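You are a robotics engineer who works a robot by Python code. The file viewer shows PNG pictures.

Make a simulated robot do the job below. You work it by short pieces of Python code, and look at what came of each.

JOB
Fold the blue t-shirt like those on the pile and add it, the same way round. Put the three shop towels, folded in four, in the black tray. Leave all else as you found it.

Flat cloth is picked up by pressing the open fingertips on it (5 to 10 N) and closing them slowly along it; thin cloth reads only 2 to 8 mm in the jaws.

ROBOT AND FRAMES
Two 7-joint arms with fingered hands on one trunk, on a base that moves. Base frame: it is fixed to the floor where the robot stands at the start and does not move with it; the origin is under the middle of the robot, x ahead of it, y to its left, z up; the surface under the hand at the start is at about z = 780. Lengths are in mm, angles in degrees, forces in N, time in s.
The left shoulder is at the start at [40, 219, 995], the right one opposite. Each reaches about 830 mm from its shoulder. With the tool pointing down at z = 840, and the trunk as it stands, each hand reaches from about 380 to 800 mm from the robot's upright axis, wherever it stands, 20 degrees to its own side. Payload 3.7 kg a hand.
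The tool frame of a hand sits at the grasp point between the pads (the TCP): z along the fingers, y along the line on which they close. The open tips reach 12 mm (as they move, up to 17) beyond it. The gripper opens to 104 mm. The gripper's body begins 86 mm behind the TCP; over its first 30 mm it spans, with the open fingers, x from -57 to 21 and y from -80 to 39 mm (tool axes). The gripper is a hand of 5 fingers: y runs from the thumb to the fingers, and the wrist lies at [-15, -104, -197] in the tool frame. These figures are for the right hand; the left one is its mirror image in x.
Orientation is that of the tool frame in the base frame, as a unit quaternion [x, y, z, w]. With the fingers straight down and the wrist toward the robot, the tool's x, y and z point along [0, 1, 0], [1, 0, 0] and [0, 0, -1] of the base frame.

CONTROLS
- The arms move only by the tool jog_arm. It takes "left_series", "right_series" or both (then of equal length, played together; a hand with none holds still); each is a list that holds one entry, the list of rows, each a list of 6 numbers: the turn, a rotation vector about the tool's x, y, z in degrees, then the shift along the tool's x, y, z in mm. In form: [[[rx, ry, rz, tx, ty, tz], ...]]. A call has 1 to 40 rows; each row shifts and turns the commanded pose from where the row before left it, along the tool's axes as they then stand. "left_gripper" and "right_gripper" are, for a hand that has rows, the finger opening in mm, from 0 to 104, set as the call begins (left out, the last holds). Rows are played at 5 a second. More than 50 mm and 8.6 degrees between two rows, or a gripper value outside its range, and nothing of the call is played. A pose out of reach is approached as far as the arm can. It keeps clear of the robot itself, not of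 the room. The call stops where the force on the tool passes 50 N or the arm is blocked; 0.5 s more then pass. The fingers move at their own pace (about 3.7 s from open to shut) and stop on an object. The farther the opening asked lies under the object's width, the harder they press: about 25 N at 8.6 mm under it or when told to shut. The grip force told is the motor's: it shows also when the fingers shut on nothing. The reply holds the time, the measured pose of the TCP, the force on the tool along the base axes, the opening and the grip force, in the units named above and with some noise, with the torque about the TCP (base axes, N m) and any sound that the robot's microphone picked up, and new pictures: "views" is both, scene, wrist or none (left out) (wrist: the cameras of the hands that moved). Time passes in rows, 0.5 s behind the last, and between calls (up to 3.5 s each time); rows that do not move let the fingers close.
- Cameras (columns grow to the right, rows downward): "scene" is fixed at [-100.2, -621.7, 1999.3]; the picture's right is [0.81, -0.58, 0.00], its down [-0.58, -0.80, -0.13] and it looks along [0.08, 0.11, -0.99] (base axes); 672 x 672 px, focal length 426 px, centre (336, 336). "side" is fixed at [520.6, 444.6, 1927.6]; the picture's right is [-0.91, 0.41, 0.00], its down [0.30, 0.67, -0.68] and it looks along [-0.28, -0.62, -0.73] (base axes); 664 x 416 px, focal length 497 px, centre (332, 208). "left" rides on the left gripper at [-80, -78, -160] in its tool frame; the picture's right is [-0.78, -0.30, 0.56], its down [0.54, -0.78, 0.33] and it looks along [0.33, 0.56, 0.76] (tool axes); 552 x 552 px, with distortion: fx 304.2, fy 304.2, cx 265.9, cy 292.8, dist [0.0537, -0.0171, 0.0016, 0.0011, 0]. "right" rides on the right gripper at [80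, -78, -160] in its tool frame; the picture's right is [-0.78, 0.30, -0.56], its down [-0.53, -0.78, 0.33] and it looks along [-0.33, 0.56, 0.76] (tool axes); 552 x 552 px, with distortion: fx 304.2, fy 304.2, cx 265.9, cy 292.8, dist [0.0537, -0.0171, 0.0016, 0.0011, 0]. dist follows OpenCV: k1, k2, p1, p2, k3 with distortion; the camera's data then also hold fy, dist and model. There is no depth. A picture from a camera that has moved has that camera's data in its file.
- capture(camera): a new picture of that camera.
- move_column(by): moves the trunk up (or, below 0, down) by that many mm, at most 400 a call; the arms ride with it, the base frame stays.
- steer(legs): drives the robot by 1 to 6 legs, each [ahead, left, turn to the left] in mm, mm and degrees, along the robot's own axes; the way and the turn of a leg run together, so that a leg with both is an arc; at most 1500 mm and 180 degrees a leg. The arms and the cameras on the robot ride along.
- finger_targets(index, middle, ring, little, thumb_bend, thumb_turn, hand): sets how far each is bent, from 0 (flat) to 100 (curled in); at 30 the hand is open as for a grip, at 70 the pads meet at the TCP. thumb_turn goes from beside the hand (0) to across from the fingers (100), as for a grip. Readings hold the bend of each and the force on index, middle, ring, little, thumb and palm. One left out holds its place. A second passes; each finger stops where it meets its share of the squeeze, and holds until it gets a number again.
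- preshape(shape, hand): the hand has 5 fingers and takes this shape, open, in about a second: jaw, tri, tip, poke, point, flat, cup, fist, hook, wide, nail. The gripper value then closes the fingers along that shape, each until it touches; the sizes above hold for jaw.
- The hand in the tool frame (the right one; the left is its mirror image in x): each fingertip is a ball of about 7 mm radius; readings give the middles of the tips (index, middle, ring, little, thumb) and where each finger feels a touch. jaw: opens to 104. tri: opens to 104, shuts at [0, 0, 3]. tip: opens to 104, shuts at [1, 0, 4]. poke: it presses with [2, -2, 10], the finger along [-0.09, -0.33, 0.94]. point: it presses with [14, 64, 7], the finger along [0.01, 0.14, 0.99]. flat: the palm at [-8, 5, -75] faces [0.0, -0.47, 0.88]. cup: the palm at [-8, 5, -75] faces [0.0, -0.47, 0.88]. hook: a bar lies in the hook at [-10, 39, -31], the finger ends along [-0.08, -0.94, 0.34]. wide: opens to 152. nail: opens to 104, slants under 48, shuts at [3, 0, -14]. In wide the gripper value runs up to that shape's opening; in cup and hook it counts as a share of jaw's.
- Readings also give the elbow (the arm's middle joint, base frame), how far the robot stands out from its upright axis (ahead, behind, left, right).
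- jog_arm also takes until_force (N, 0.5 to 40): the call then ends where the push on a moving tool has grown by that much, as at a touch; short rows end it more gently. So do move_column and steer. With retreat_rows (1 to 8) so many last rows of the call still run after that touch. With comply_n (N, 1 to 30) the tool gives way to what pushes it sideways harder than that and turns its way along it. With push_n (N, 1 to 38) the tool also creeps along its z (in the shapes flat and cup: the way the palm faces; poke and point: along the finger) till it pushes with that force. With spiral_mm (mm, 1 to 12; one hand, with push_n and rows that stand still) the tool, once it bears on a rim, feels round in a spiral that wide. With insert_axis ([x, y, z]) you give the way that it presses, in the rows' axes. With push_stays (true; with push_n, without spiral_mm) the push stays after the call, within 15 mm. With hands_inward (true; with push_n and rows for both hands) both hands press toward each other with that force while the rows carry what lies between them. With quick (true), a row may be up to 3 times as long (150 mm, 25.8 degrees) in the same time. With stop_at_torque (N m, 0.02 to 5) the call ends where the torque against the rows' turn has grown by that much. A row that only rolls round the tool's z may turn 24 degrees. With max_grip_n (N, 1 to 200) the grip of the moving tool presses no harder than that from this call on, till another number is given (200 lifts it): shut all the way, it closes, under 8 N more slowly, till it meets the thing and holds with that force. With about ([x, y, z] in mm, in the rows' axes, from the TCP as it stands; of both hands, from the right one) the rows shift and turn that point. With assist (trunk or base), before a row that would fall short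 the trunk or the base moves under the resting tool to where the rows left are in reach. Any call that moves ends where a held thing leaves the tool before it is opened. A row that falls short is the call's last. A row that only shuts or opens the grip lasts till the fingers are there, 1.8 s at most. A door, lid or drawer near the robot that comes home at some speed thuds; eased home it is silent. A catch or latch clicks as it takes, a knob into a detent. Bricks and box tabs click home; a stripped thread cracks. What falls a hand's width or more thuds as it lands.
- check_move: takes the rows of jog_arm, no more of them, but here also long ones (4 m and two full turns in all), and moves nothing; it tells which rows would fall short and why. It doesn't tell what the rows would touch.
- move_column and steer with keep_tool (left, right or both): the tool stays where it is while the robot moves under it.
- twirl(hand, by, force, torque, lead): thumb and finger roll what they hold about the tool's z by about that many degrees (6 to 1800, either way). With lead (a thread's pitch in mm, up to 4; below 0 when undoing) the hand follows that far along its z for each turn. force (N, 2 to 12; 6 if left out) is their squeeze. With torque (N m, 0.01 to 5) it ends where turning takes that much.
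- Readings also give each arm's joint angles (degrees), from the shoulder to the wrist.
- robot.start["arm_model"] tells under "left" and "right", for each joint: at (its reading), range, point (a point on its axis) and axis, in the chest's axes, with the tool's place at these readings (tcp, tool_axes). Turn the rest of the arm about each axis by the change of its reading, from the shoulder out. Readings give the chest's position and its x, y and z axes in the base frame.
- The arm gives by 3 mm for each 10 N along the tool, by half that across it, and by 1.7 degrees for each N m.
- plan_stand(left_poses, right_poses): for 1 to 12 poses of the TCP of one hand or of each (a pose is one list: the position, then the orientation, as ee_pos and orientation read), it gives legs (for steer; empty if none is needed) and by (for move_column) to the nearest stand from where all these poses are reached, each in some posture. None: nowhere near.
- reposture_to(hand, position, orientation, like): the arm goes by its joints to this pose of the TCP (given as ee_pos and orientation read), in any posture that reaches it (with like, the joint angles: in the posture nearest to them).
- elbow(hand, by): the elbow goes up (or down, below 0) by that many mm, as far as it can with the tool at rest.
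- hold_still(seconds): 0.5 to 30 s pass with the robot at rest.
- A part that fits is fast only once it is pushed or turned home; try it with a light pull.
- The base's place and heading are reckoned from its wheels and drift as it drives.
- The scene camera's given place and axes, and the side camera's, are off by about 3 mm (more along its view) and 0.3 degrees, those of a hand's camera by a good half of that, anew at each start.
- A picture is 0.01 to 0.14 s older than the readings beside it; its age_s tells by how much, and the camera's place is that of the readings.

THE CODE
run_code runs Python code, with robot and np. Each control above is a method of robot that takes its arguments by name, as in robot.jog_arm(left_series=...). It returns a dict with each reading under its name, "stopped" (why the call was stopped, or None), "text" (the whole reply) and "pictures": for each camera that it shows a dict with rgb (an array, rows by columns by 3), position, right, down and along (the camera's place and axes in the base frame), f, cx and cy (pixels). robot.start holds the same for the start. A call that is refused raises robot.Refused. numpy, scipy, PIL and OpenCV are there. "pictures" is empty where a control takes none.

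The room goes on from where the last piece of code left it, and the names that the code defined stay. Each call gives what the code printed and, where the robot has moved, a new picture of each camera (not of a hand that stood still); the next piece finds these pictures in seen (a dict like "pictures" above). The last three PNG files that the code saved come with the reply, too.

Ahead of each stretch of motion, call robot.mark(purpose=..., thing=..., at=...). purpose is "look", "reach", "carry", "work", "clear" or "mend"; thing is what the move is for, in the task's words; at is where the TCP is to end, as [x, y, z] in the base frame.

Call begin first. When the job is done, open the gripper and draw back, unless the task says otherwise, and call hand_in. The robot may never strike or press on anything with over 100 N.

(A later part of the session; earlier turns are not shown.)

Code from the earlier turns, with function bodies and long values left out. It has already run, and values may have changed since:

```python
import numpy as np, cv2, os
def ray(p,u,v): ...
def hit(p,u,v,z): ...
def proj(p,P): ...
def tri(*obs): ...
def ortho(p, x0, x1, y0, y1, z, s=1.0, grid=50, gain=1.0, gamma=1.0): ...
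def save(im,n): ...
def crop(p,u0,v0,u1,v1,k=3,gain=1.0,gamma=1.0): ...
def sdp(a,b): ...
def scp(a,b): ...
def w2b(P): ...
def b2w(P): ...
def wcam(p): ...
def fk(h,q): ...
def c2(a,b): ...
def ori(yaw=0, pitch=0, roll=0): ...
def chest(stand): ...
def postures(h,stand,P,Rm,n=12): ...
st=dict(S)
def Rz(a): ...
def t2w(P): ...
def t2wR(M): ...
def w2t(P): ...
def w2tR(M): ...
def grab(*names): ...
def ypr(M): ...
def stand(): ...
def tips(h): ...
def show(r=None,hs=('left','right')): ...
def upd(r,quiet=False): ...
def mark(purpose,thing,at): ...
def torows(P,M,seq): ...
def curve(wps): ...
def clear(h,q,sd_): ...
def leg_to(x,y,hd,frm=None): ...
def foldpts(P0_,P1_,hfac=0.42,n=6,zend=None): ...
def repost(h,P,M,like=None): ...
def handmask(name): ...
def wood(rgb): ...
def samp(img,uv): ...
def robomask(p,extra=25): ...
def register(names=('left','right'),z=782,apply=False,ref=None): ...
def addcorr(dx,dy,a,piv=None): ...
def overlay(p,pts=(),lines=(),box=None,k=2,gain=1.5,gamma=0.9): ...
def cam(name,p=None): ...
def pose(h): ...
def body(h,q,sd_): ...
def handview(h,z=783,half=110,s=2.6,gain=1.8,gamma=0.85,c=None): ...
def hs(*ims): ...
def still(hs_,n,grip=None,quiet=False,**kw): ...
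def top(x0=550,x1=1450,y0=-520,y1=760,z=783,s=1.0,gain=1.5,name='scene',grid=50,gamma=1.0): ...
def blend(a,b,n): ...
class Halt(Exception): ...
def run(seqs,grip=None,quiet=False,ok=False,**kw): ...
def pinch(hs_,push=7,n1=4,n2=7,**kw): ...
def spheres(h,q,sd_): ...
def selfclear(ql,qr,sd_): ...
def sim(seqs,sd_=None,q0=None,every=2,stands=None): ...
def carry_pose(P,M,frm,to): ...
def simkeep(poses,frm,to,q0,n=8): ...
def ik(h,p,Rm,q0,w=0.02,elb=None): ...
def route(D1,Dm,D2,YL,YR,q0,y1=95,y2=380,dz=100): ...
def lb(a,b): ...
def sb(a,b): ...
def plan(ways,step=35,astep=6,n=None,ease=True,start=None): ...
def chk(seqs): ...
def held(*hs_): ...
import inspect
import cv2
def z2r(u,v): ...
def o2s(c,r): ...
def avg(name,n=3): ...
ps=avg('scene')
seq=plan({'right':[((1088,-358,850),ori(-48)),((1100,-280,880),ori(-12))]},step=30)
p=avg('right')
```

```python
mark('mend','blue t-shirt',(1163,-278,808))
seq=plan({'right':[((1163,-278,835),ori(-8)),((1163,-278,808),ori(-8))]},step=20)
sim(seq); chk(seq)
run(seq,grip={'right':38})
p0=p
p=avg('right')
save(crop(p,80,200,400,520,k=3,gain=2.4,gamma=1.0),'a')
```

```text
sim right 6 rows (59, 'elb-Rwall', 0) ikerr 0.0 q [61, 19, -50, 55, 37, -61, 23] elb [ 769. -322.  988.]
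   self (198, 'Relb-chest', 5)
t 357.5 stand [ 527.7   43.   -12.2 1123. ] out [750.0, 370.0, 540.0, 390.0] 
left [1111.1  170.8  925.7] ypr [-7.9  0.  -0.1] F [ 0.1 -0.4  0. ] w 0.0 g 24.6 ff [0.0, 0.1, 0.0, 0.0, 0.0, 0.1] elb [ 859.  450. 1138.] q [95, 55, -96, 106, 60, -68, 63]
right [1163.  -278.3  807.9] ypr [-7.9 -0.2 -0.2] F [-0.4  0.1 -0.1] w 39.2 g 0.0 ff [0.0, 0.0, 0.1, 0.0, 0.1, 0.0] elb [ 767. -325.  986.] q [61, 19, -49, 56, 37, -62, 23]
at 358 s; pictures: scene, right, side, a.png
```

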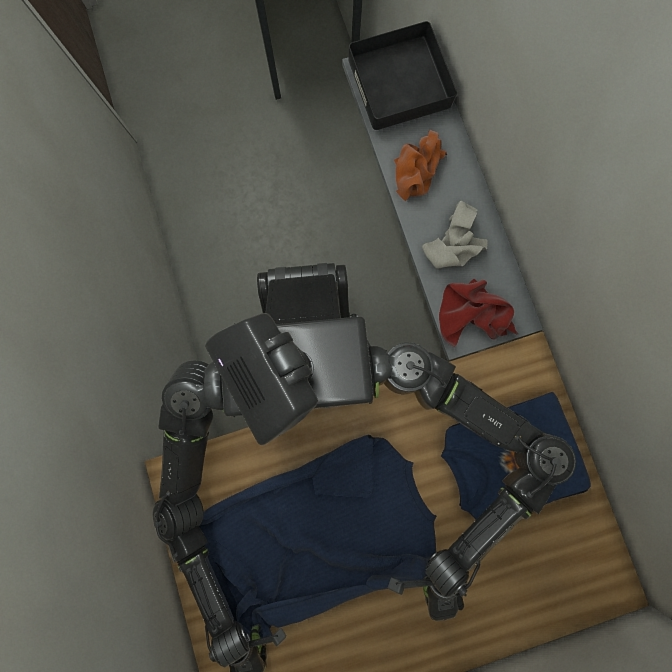

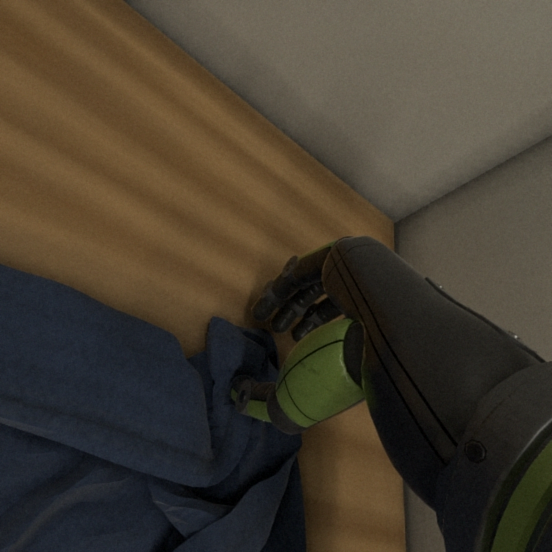

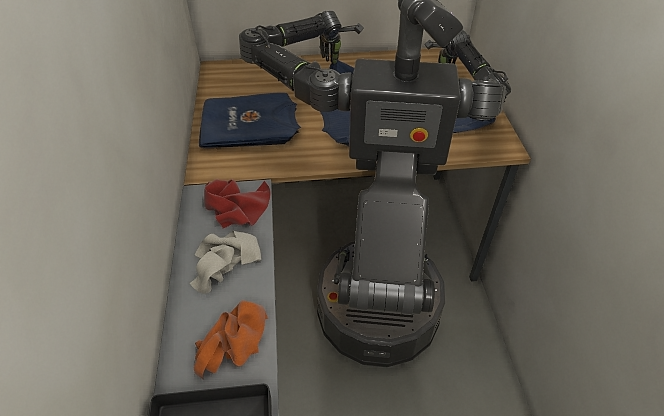

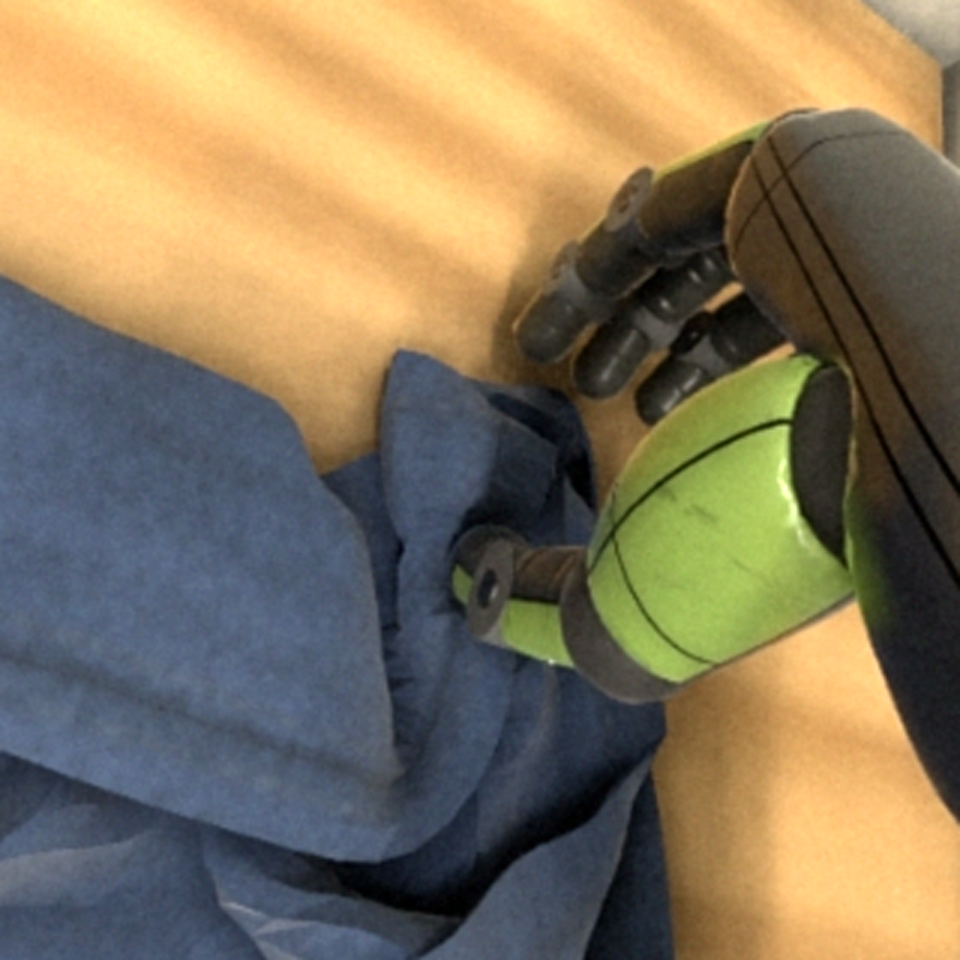

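```python
run(plan({'right':[((1163,-278,805),ori(-8))]},n=1),quiet=True)
still(['right'],8,grip={'right':0})
print(held('right'))
run(plan({'right':[((1158,-290,850),ori(-8)),((1145,-315,885),ori(-8))]},step=14))
print(held('right'))
p=avg('right')
save(crop(p,0,170,400,552,k=2.6,gain=2.4,gamma=1.0),'a')
save(top(650,1350,-500,330,z=785,s=1.3,gain=1.9),'b')
```

```text
t 361.9 stand [ 527.7   43.   -12.2 1123. ] out [730.0, 370.0, 540.0, 390.0] 
left [1111.1  170.8  925.7] ypr [-7.9  0.  -0.1] F [ 0.2 -0.3  0.1] w 0.0 g 24.9 ff [0.1, 0.0, 0.0, 0.0, 0.1, 0.0] elb [ 859.  450. 1138.] q [95, 55, -96, 106, 60, -68, 63]
right [1163.3 -277.7  805.3] ypr [-7.9  0.4  0.2] F [-0.7  0.1 -0.1] w 0.0 g 24.8 ff [0.1, 0.0, 0.0, 0.0, 0.0, 0.1] elb [ 766. -325.  983.] q [60, 19, -49, 57, 36, -61, 23]
True
t 364.1 stand [ 527.7   43.   -12.2 1123. ] out [720.0, 370.0, 540.0, 420.0] 
left [1111.   170.7  925.7] ypr [-7.9  0.  -0.1] F [ 0.1 -0.4  0.1] w 0.0 g 25.3 ff [0.0, 0.1, 0.0, 0.0, 0.0, 0.1] elb [ 859.  450. 1138.] q [95, 55, -96, 106, 60, -68, 63]
right [1144.8 -315.2  885.4] ypr [-7.9 -0.2 -0.3] F [-0.2  0.5 -0.2] w 0.0 g 24.9 ff [0.0, 0.0, 0.0, 0.0, 0.1, 0.1] elb [ 758. -358. 1011.] q [64, 26, -45, 65, 41, -72, 20]
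True
at 366 s; pictures: scene, right, side, a.png, b.png
```

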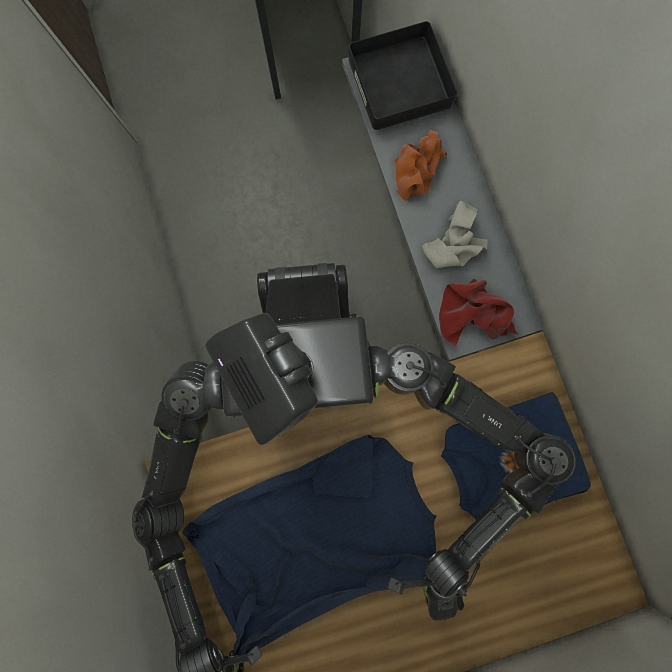

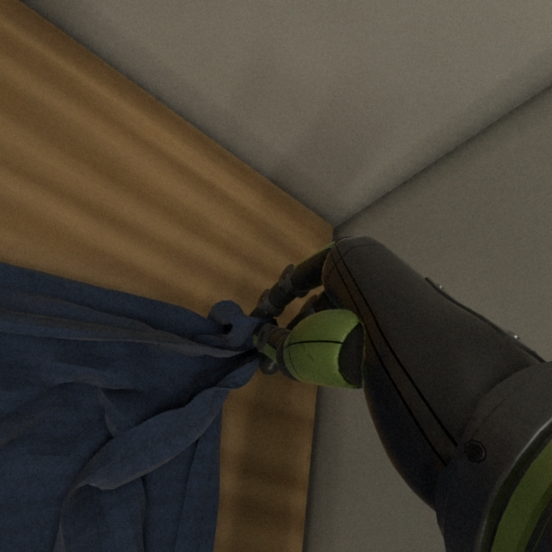

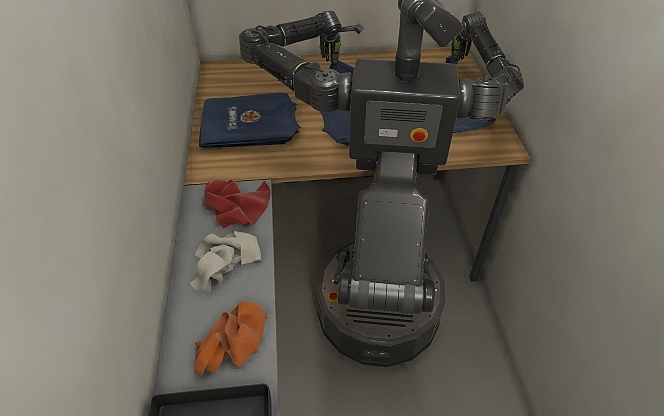

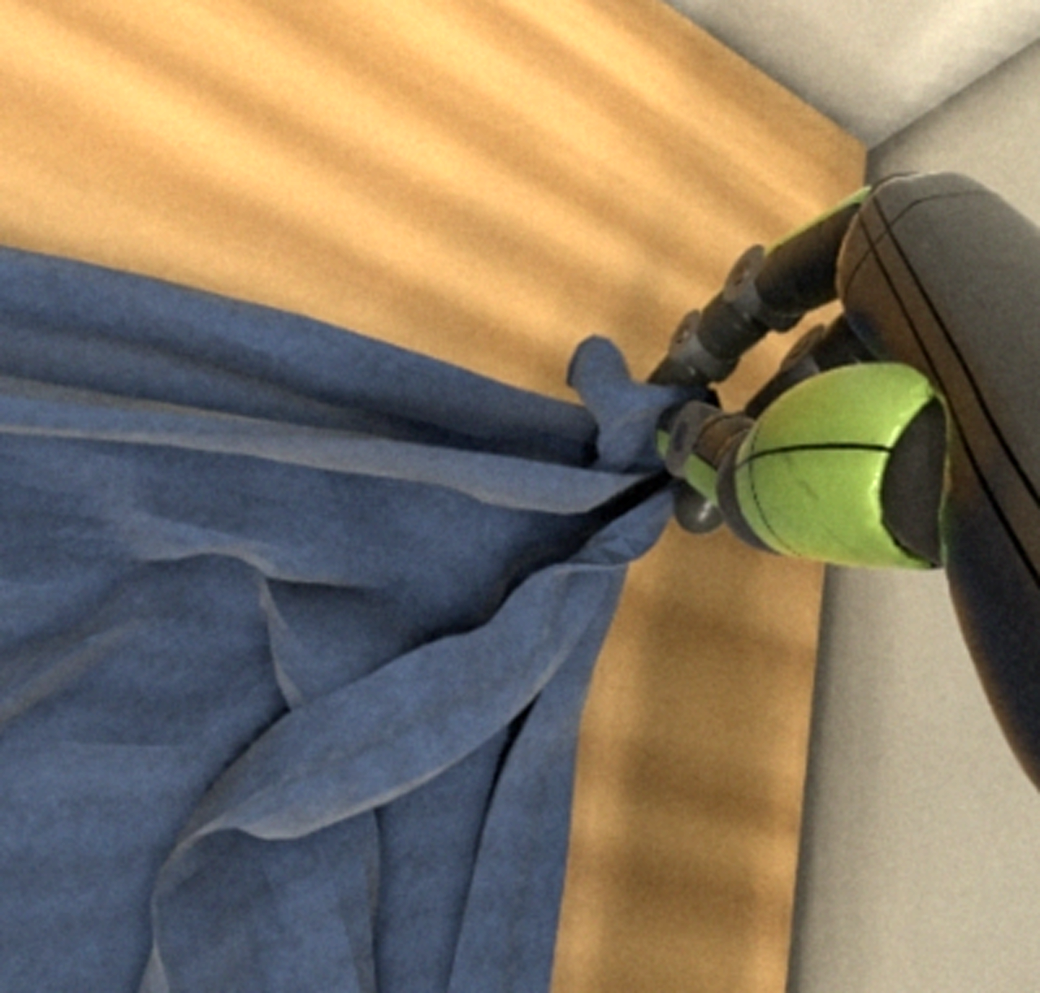

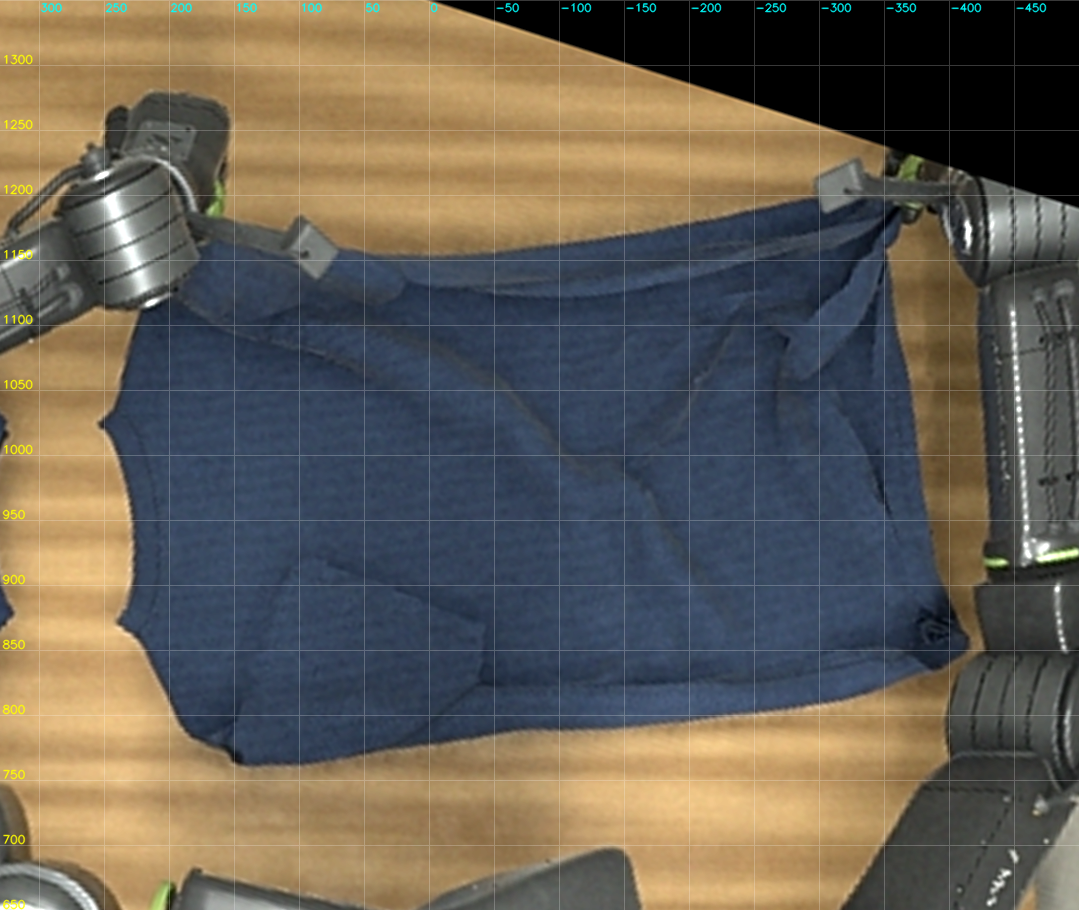

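```python
mark('work','blue t-shirt',(1120,-378,960))
seq=plan({'right':[((1120,-375,960),ori(-8))],'left':[((1090,160,975),ori(-8))]},step=15)
sim(seq); chk(seq)
```

```text
sim right 9 rows (8, 'elb-Rwall', 8) ikerr 0.0 q [70, 32, -41, 66, 48, -79, 14] elb [ 744. -389. 1045.]
sim left 9 rows (203, 'palm-table', 0) ikerr 0.0 q [100, 54, -93, 109, 65, -74, 63] elb [ 859.  449. 1157.]
   self (222, 'Relb-chest', 0)
at 367 s; pictures: scene, side
```

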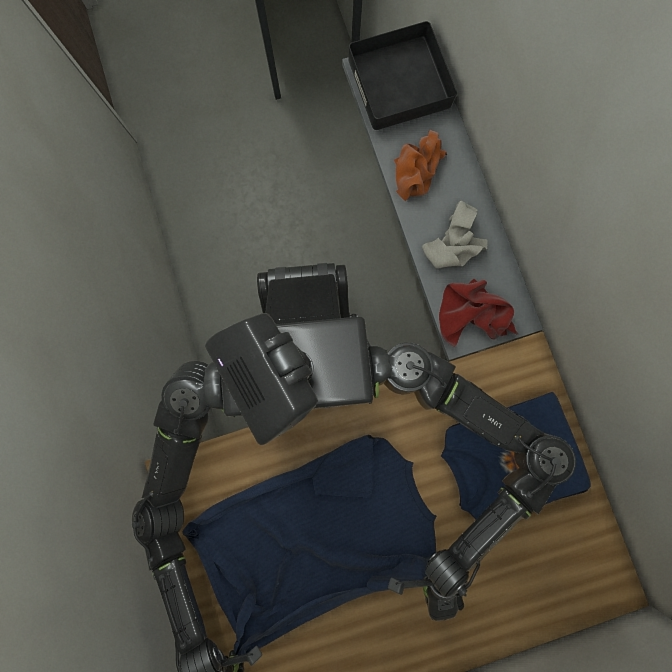

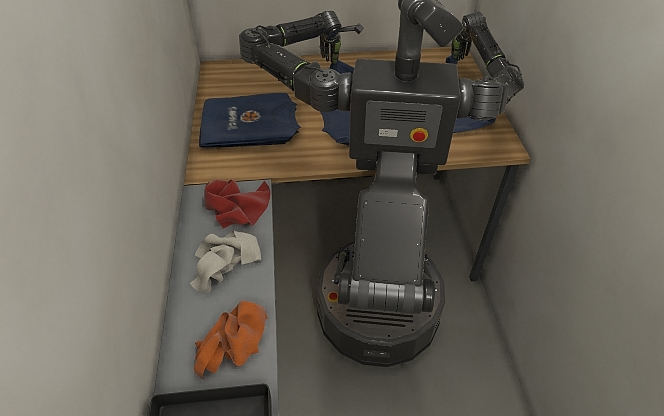

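```python
upd(robot.elbow(hand='right',by=-50))
seq=plan({'right':[((1120,-375,960),ori(-8))],'left':[((1090,160,975),ori(-8))]},step=15)
sim(seq); chk(seq)
run(seq)
print(held('right'),held('left'), clear('right',np.array(st['right']['q']) if 'right' in st and isinstance(st['right'],dict) and 'q' in st['right'] else None,stand()) if False else '')
p=avg('right')
save(crop(p,0,170,400,552,k=2.6,gain=2.4,gamma=1.0),'a')
save(top(650,1350,-500,330,z=785,s=1.3,gain=1.9),'b')
```

```text
t 367.9 stand [ 527.7   43.   -12.2 1122.6] out [720.0, 370.0, 540.0, 340.0] 
left [1111.2  171.1  925.8] ypr [-7.9  0.  -0.1] F [ 0.4 -0.3  0.2] w 0.0 g 24.6 ff [0.0, 0.1, 0.0, 0.0, 0.1, 0.0] elb [ 859.  450. 1138.] q [95, 55, -96, 106, 60, -68, 63]
right [1145.2 -315.2  885.2] ypr [-8.  -0.2 -0.2] F [-0.5  0.2 -0.5] w 0.0 g 24.9 ff [0.0, 0.1, 0.0, 0.0, 0.0, 0.1] elb [ 770. -295.  965.] q [56, 12, -16, 65, 19, -81, 5]
sim right 9 rows (32, 'lf-Rwall', 8) ikerr 0.0 q [62, 18, -12, 66, 24, -89, 0] elb [ 771. -330. 1000.]
sim left 9 rows (203, 'palm-table', 0) ikerr 0.0 q [100, 54, -93, 109, 65, -74, 63] elb [ 859.  449. 1156.]
   self (182, 'Relb-chest', 0)
t 370.2 stand [ 527.7   43.   -12.2 1122.5] out [710.0, 370.0, 530.0, 380.0] 
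left [1089.8  159.5  975.3] ypr [-7.9  0.  -0.1] F [ 0.6 -1.  -0.2] w 0.0 g 25.3 ff [0.1, 0.0, 0.0, 0.1, 0.1, 0.0] elb [ 858.  449. 1156.] q [100, 55, -92, 110, 64, -75, 63]
right [1119.4 -374.9  959.9] ypr [-8.  -0.1  0.1] F [-0.7  1.  -0.5] w 0.0 g 24.9 ff [0.1, 0.0, 0.0, 0.0, 0.0, 0.0] elb [ 770. -331.  999.] q [62, 18, -12, 67, 24, -90, 0]
True True
at 371 s; pictures: scene, right, left, side, a.png, b.png
```

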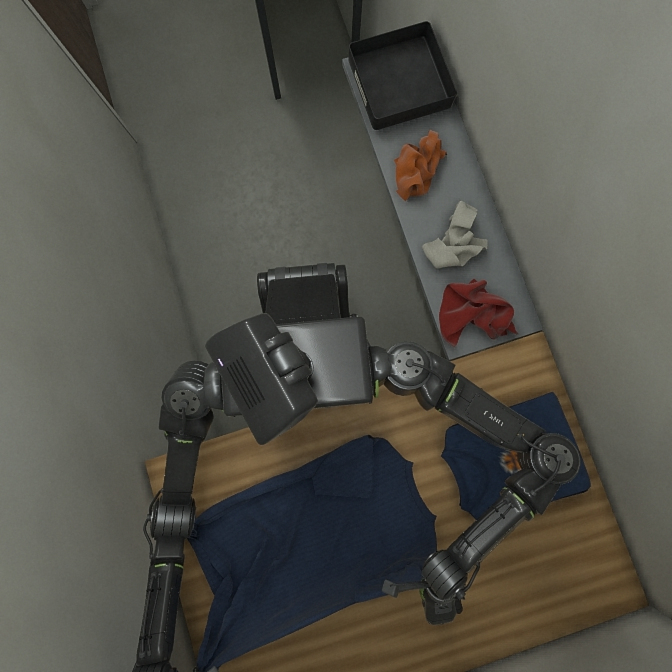

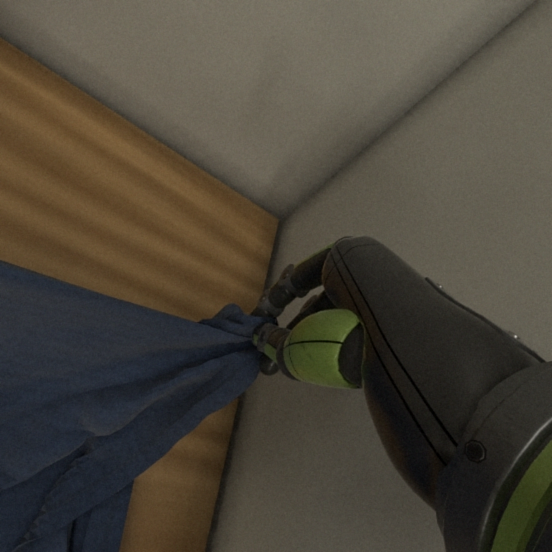

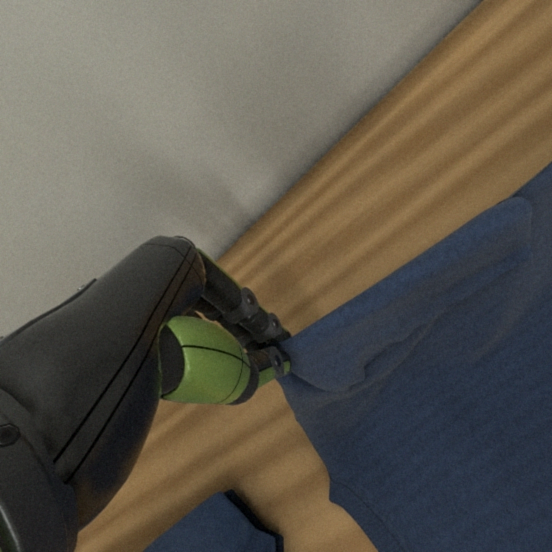

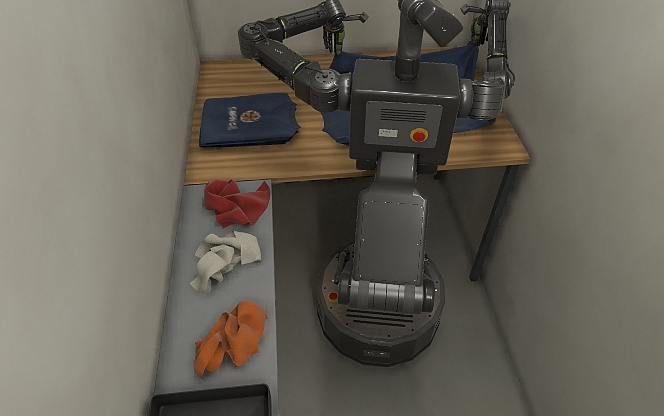

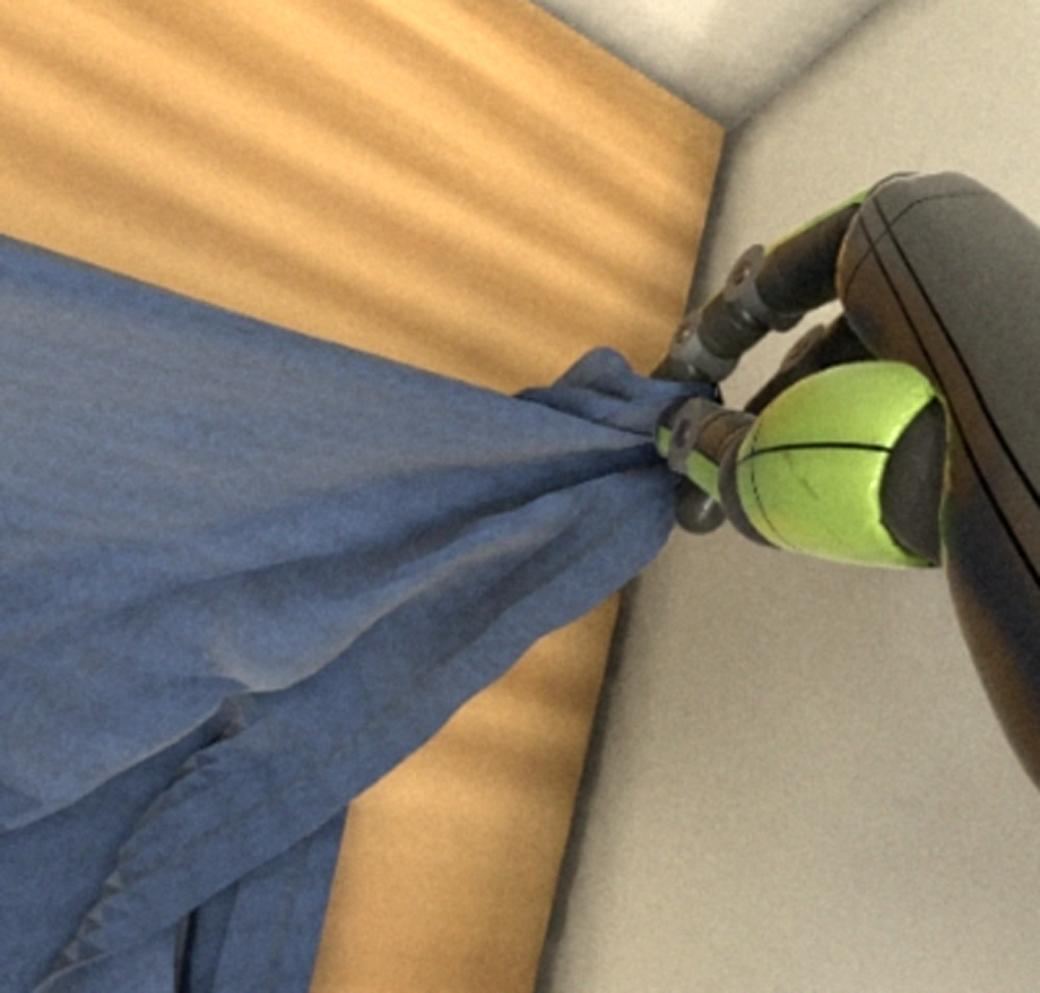

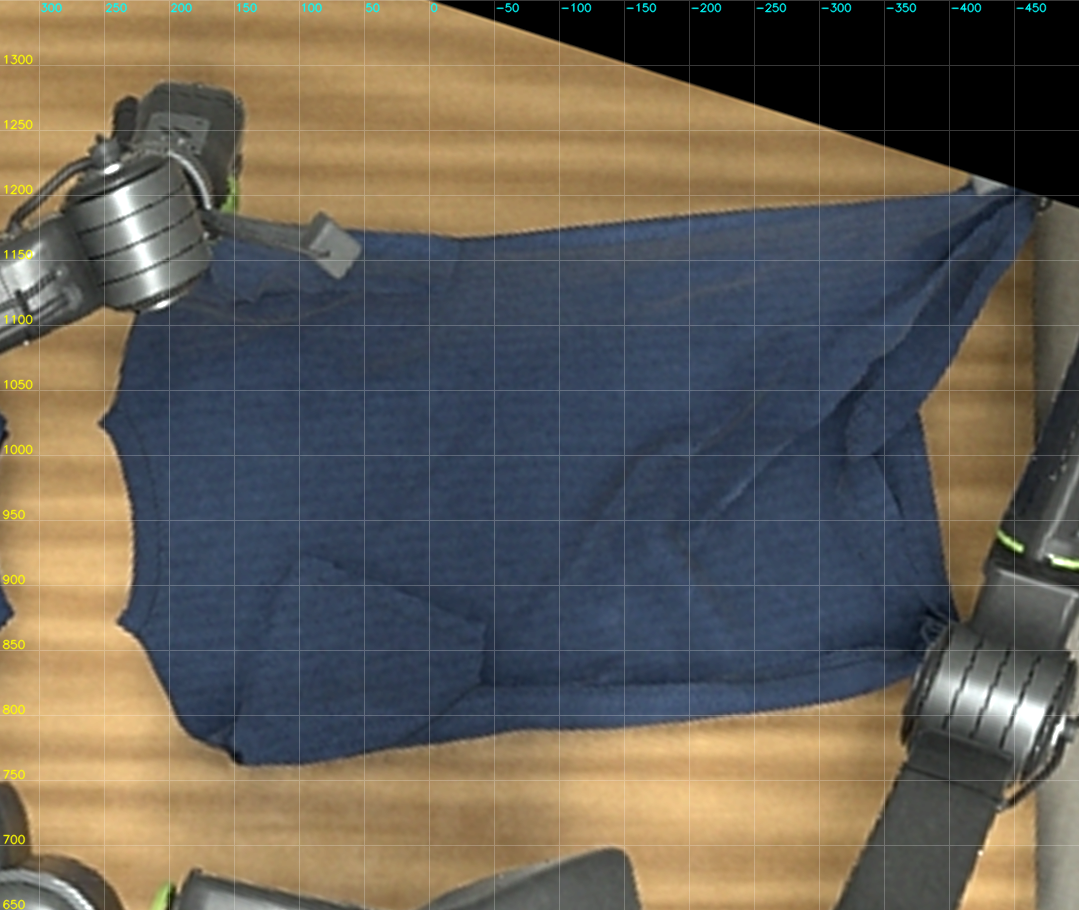

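```python
apex=plan({'right':[((1158,-368,872),ori(-8))],'left':[((1100,152,962),ori(-8))]},step=15)
sim(apex)
full=plan({'right':[((1158,-368,872),ori(-8)),((1120,-371,845),ori(-8)),((1084,-372,814),ori(-8))],'left':[((1100,152,962),ori(-8)),((1016,144,890),ori(-8)),((932,135,812),ori(-8))]},step=20)
sim(full)
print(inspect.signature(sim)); print(len(full['left']))
```

```text
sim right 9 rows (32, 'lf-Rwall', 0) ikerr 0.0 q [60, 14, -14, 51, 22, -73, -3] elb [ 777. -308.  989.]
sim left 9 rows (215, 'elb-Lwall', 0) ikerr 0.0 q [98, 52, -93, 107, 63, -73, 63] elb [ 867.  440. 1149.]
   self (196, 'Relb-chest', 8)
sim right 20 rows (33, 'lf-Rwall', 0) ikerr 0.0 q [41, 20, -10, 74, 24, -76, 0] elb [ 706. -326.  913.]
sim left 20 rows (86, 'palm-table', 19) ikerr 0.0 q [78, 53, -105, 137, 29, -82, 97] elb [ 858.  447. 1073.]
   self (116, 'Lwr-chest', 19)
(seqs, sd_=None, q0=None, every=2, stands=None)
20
at 371 s; pictures: none, as the robot has not moved
```

```python
mark('work','blue t-shirt',(1084,-372,814))
chk(apex); run(apex)
print(held('right'),held('left'))
def axis_overlay(im,x1,y1,s,O,ang,lats=(-137,0,137),L=(0,704)):
    im=im.copy(); u=np.array([np.sin(np.radians(ang)),-np.cos(np.radians(ang))]); v=np.array([np.cos(np.radians(ang)),np.sin(np.radians(ang))])
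    for l in lats:
        a=np.array(O)+v*l+u*L[0]; b=np.array(O)+v*l+u*L[1]
        cv2.line(im,(int((y1-a[1])*s),int((x1-a[0])*s)),(int((y1-b[1])*s),int((x1-b[0])*s)),(255,80,80),1)
    return im
im=top(650,1350,-500,330,z=785,s=1.3,gain=1.9)
save(axis_overlay(im,1350,330,1.3,(947,247),6.3),'a')
save(handview('right',z=785,half=170,s=2.4,c=(1100,-280)),'b')
grab('left')
save(handview('left',z=785,half=200,s=2.2,c=(1050,80)),'c')
```

```text
t 373.0 stand [ 527.7   43.   -12.2 1122.5] out [750.0, 370.0, 530.0, 360.0] 
left [1099.8  151.7  961.9] ypr [-7.9  0.  -0.1] F [ 0.1 -0.7 -0.1] w 0.0 g 24.6 ff [0.1, 0.1, 0.0, 0.1, 0.0, 0.0] elb [ 865.  441. 1150.] q [98, 53, -93, 108, 63, -74, 64]
right [1158.5 -368.6  872.2] ypr [-8.   0.2 -0.1] F [-0.4  0.7 -0.1] w 0.0 g 25.2 ff [0.0, 0.0, 0.1, 0.1, 0.0, 0.2] elb [ 775. -311.  985.] q [60, 14, -14, 53, 22, -73, -2]
True True
at 374 s; pictures: scene, right, left, side, a.png, b.png, c.png
```

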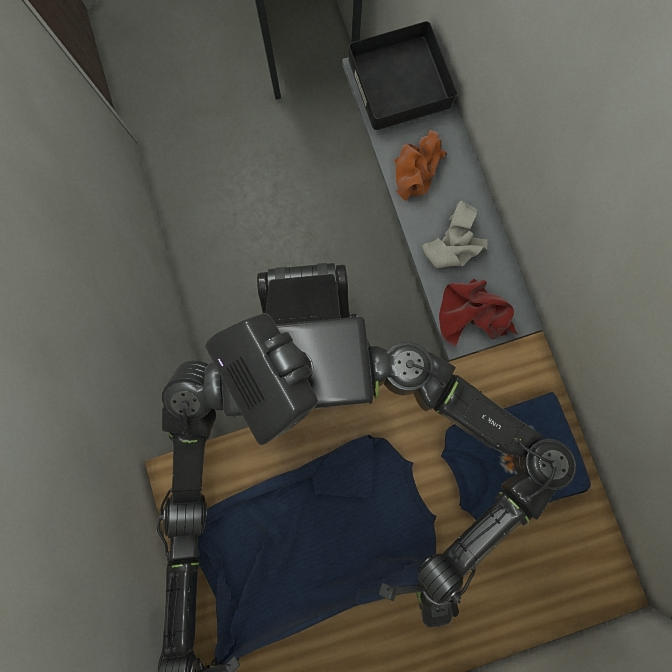

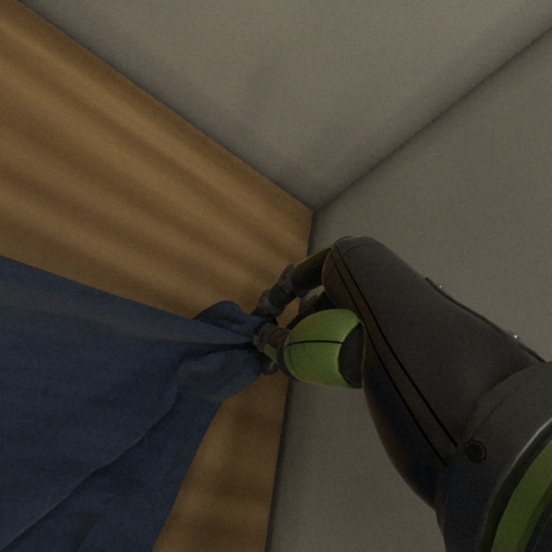

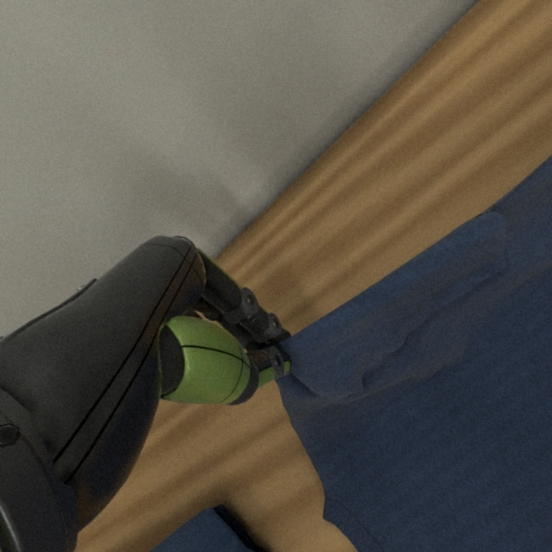

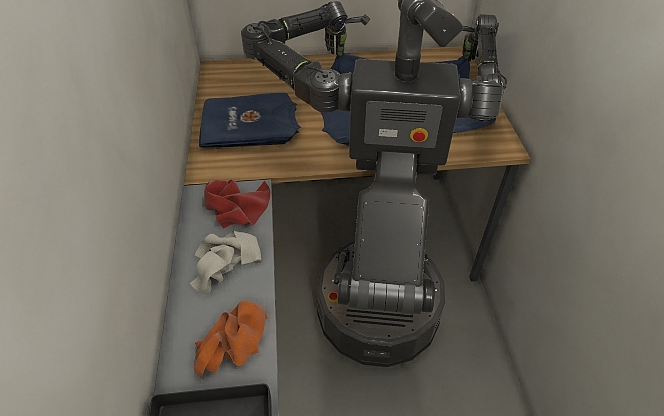

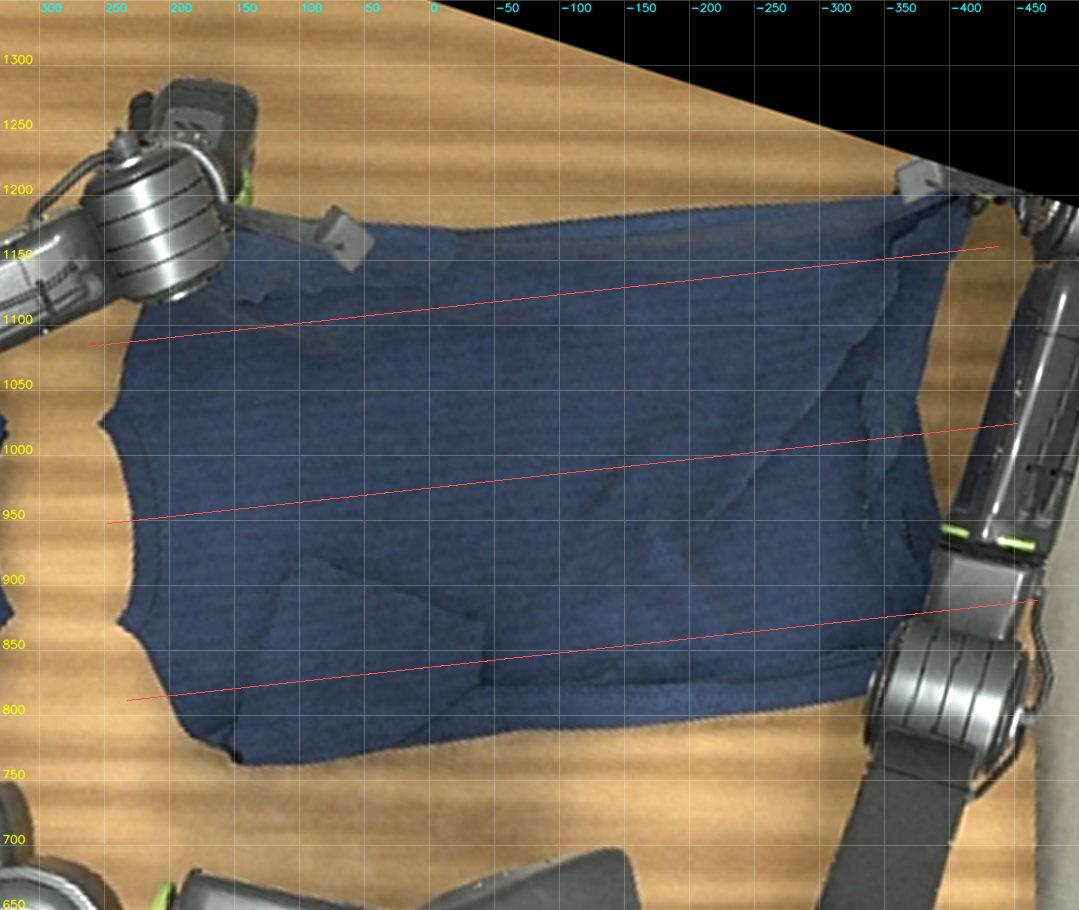

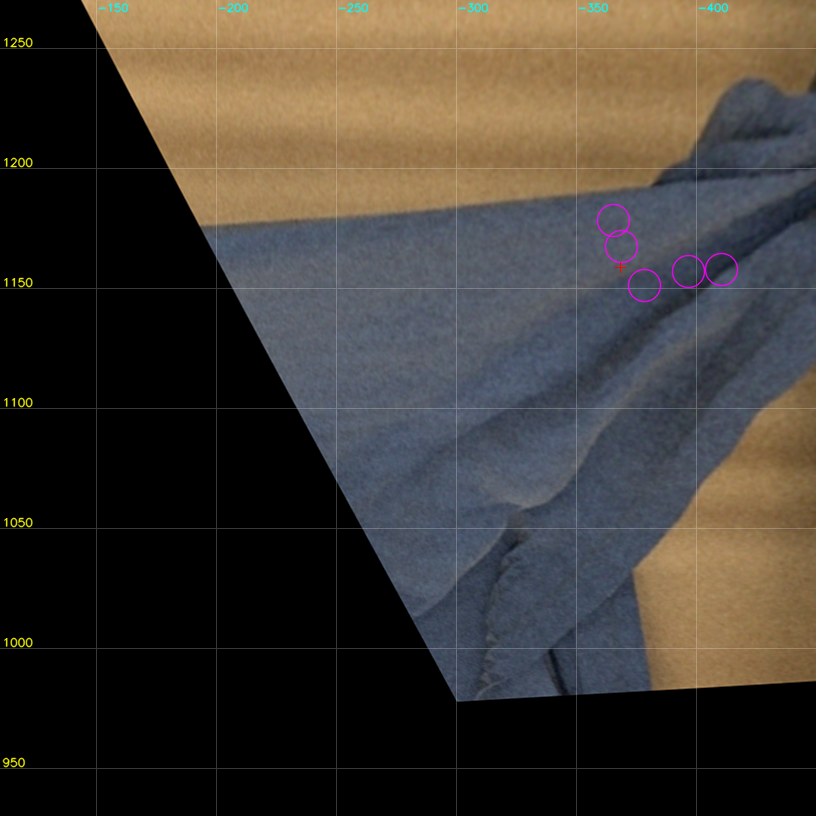

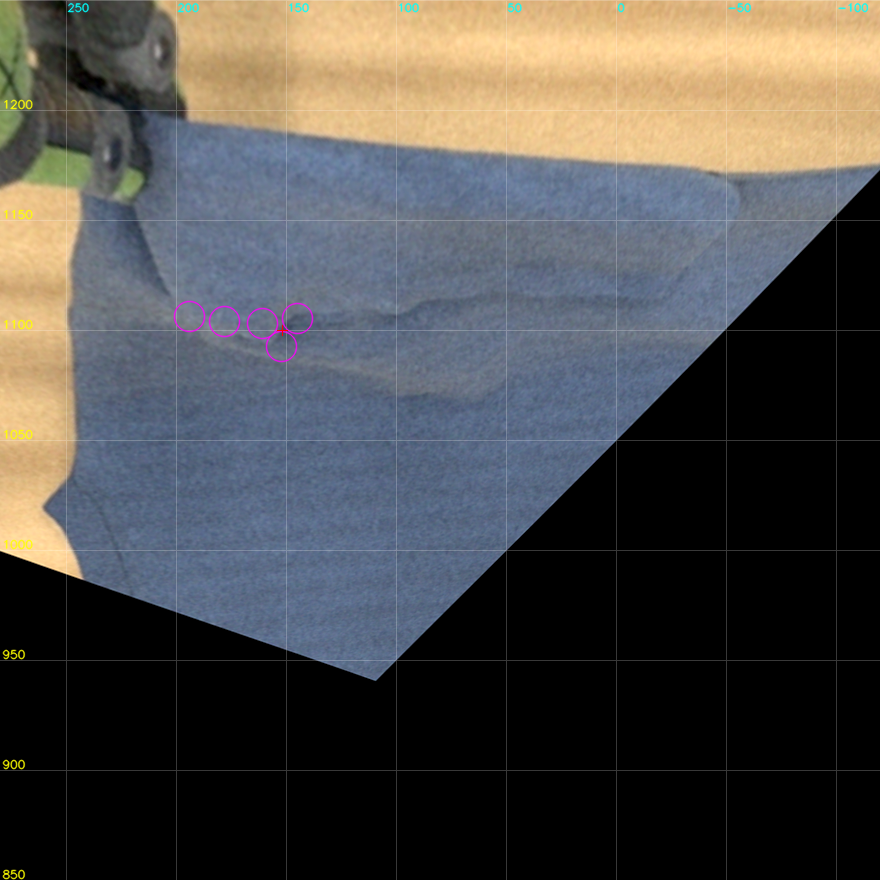

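```python
seq=plan({'right':[((1120,-370,848),ori(-8)),((1084,-370,822),ori(-8))],'left':[((1016,144,892),ori(-8)),((940,136,824),ori(-8))]},step=20)
sim(seq); chk(seq); run(seq)
print(held('right'),held('left'))
im=top(650,1350,-500,330,z=787,s=1.3,gain=1.9)
save(axis_overlay(im,1350,330,1.3,(947,247),6.3),'a')
grab('left','right')
save(handview('right',z=787,half=170,s=2.4,c=(1100,-280)),'b')
save(handview('left',z=787,half=200,s=2.2,c=(1030,120)),'c')
```

```text
sim right 14 rows (37, 'lf-Rwall', 2) ikerr 0.0 q [42, 20, -10, 75, 24, -78, 1] elb [ 708. -326.  914.]
sim left 14 rows (98, 'palm-table', 13) ikerr 0.0 q [79, 54, -104, 137, 32, -81, 96] elb [ 858.  450. 1081.]
   self (124, 'Lwr-chest', 13)
t 377.0 stand [ 527.7   43.   -12.2 1123.3] out [680.0, 370.0, 530.0, 390.0] 
left [940.2 136.7 823.5] ypr [-8.  -0.   0.1] F [ 0.4 -0.3  0. ] w 0.0 g 25.2 ff [0.1, 0.0, 0.1, 0.0, 0.1, 0.1] elb [ 857.  450. 1084.] q [80, 54, -104, 137, 31, -81, 96]
right [1083.8 -369.4  822.4] ypr [-7.9 -0.2  0.2] F [-0.3  0.1 -0.2] w 0.0 g 25.0 ff [0.0, 0.0, 0.1, 0.0, 0.0, 0.0] elb [ 708. -327.  914.] q [42, 20, -10, 76, 24, -78, 1]
True True
at 377 s; pictures: scene, right, left, side, a.png, b.png, c.png
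```

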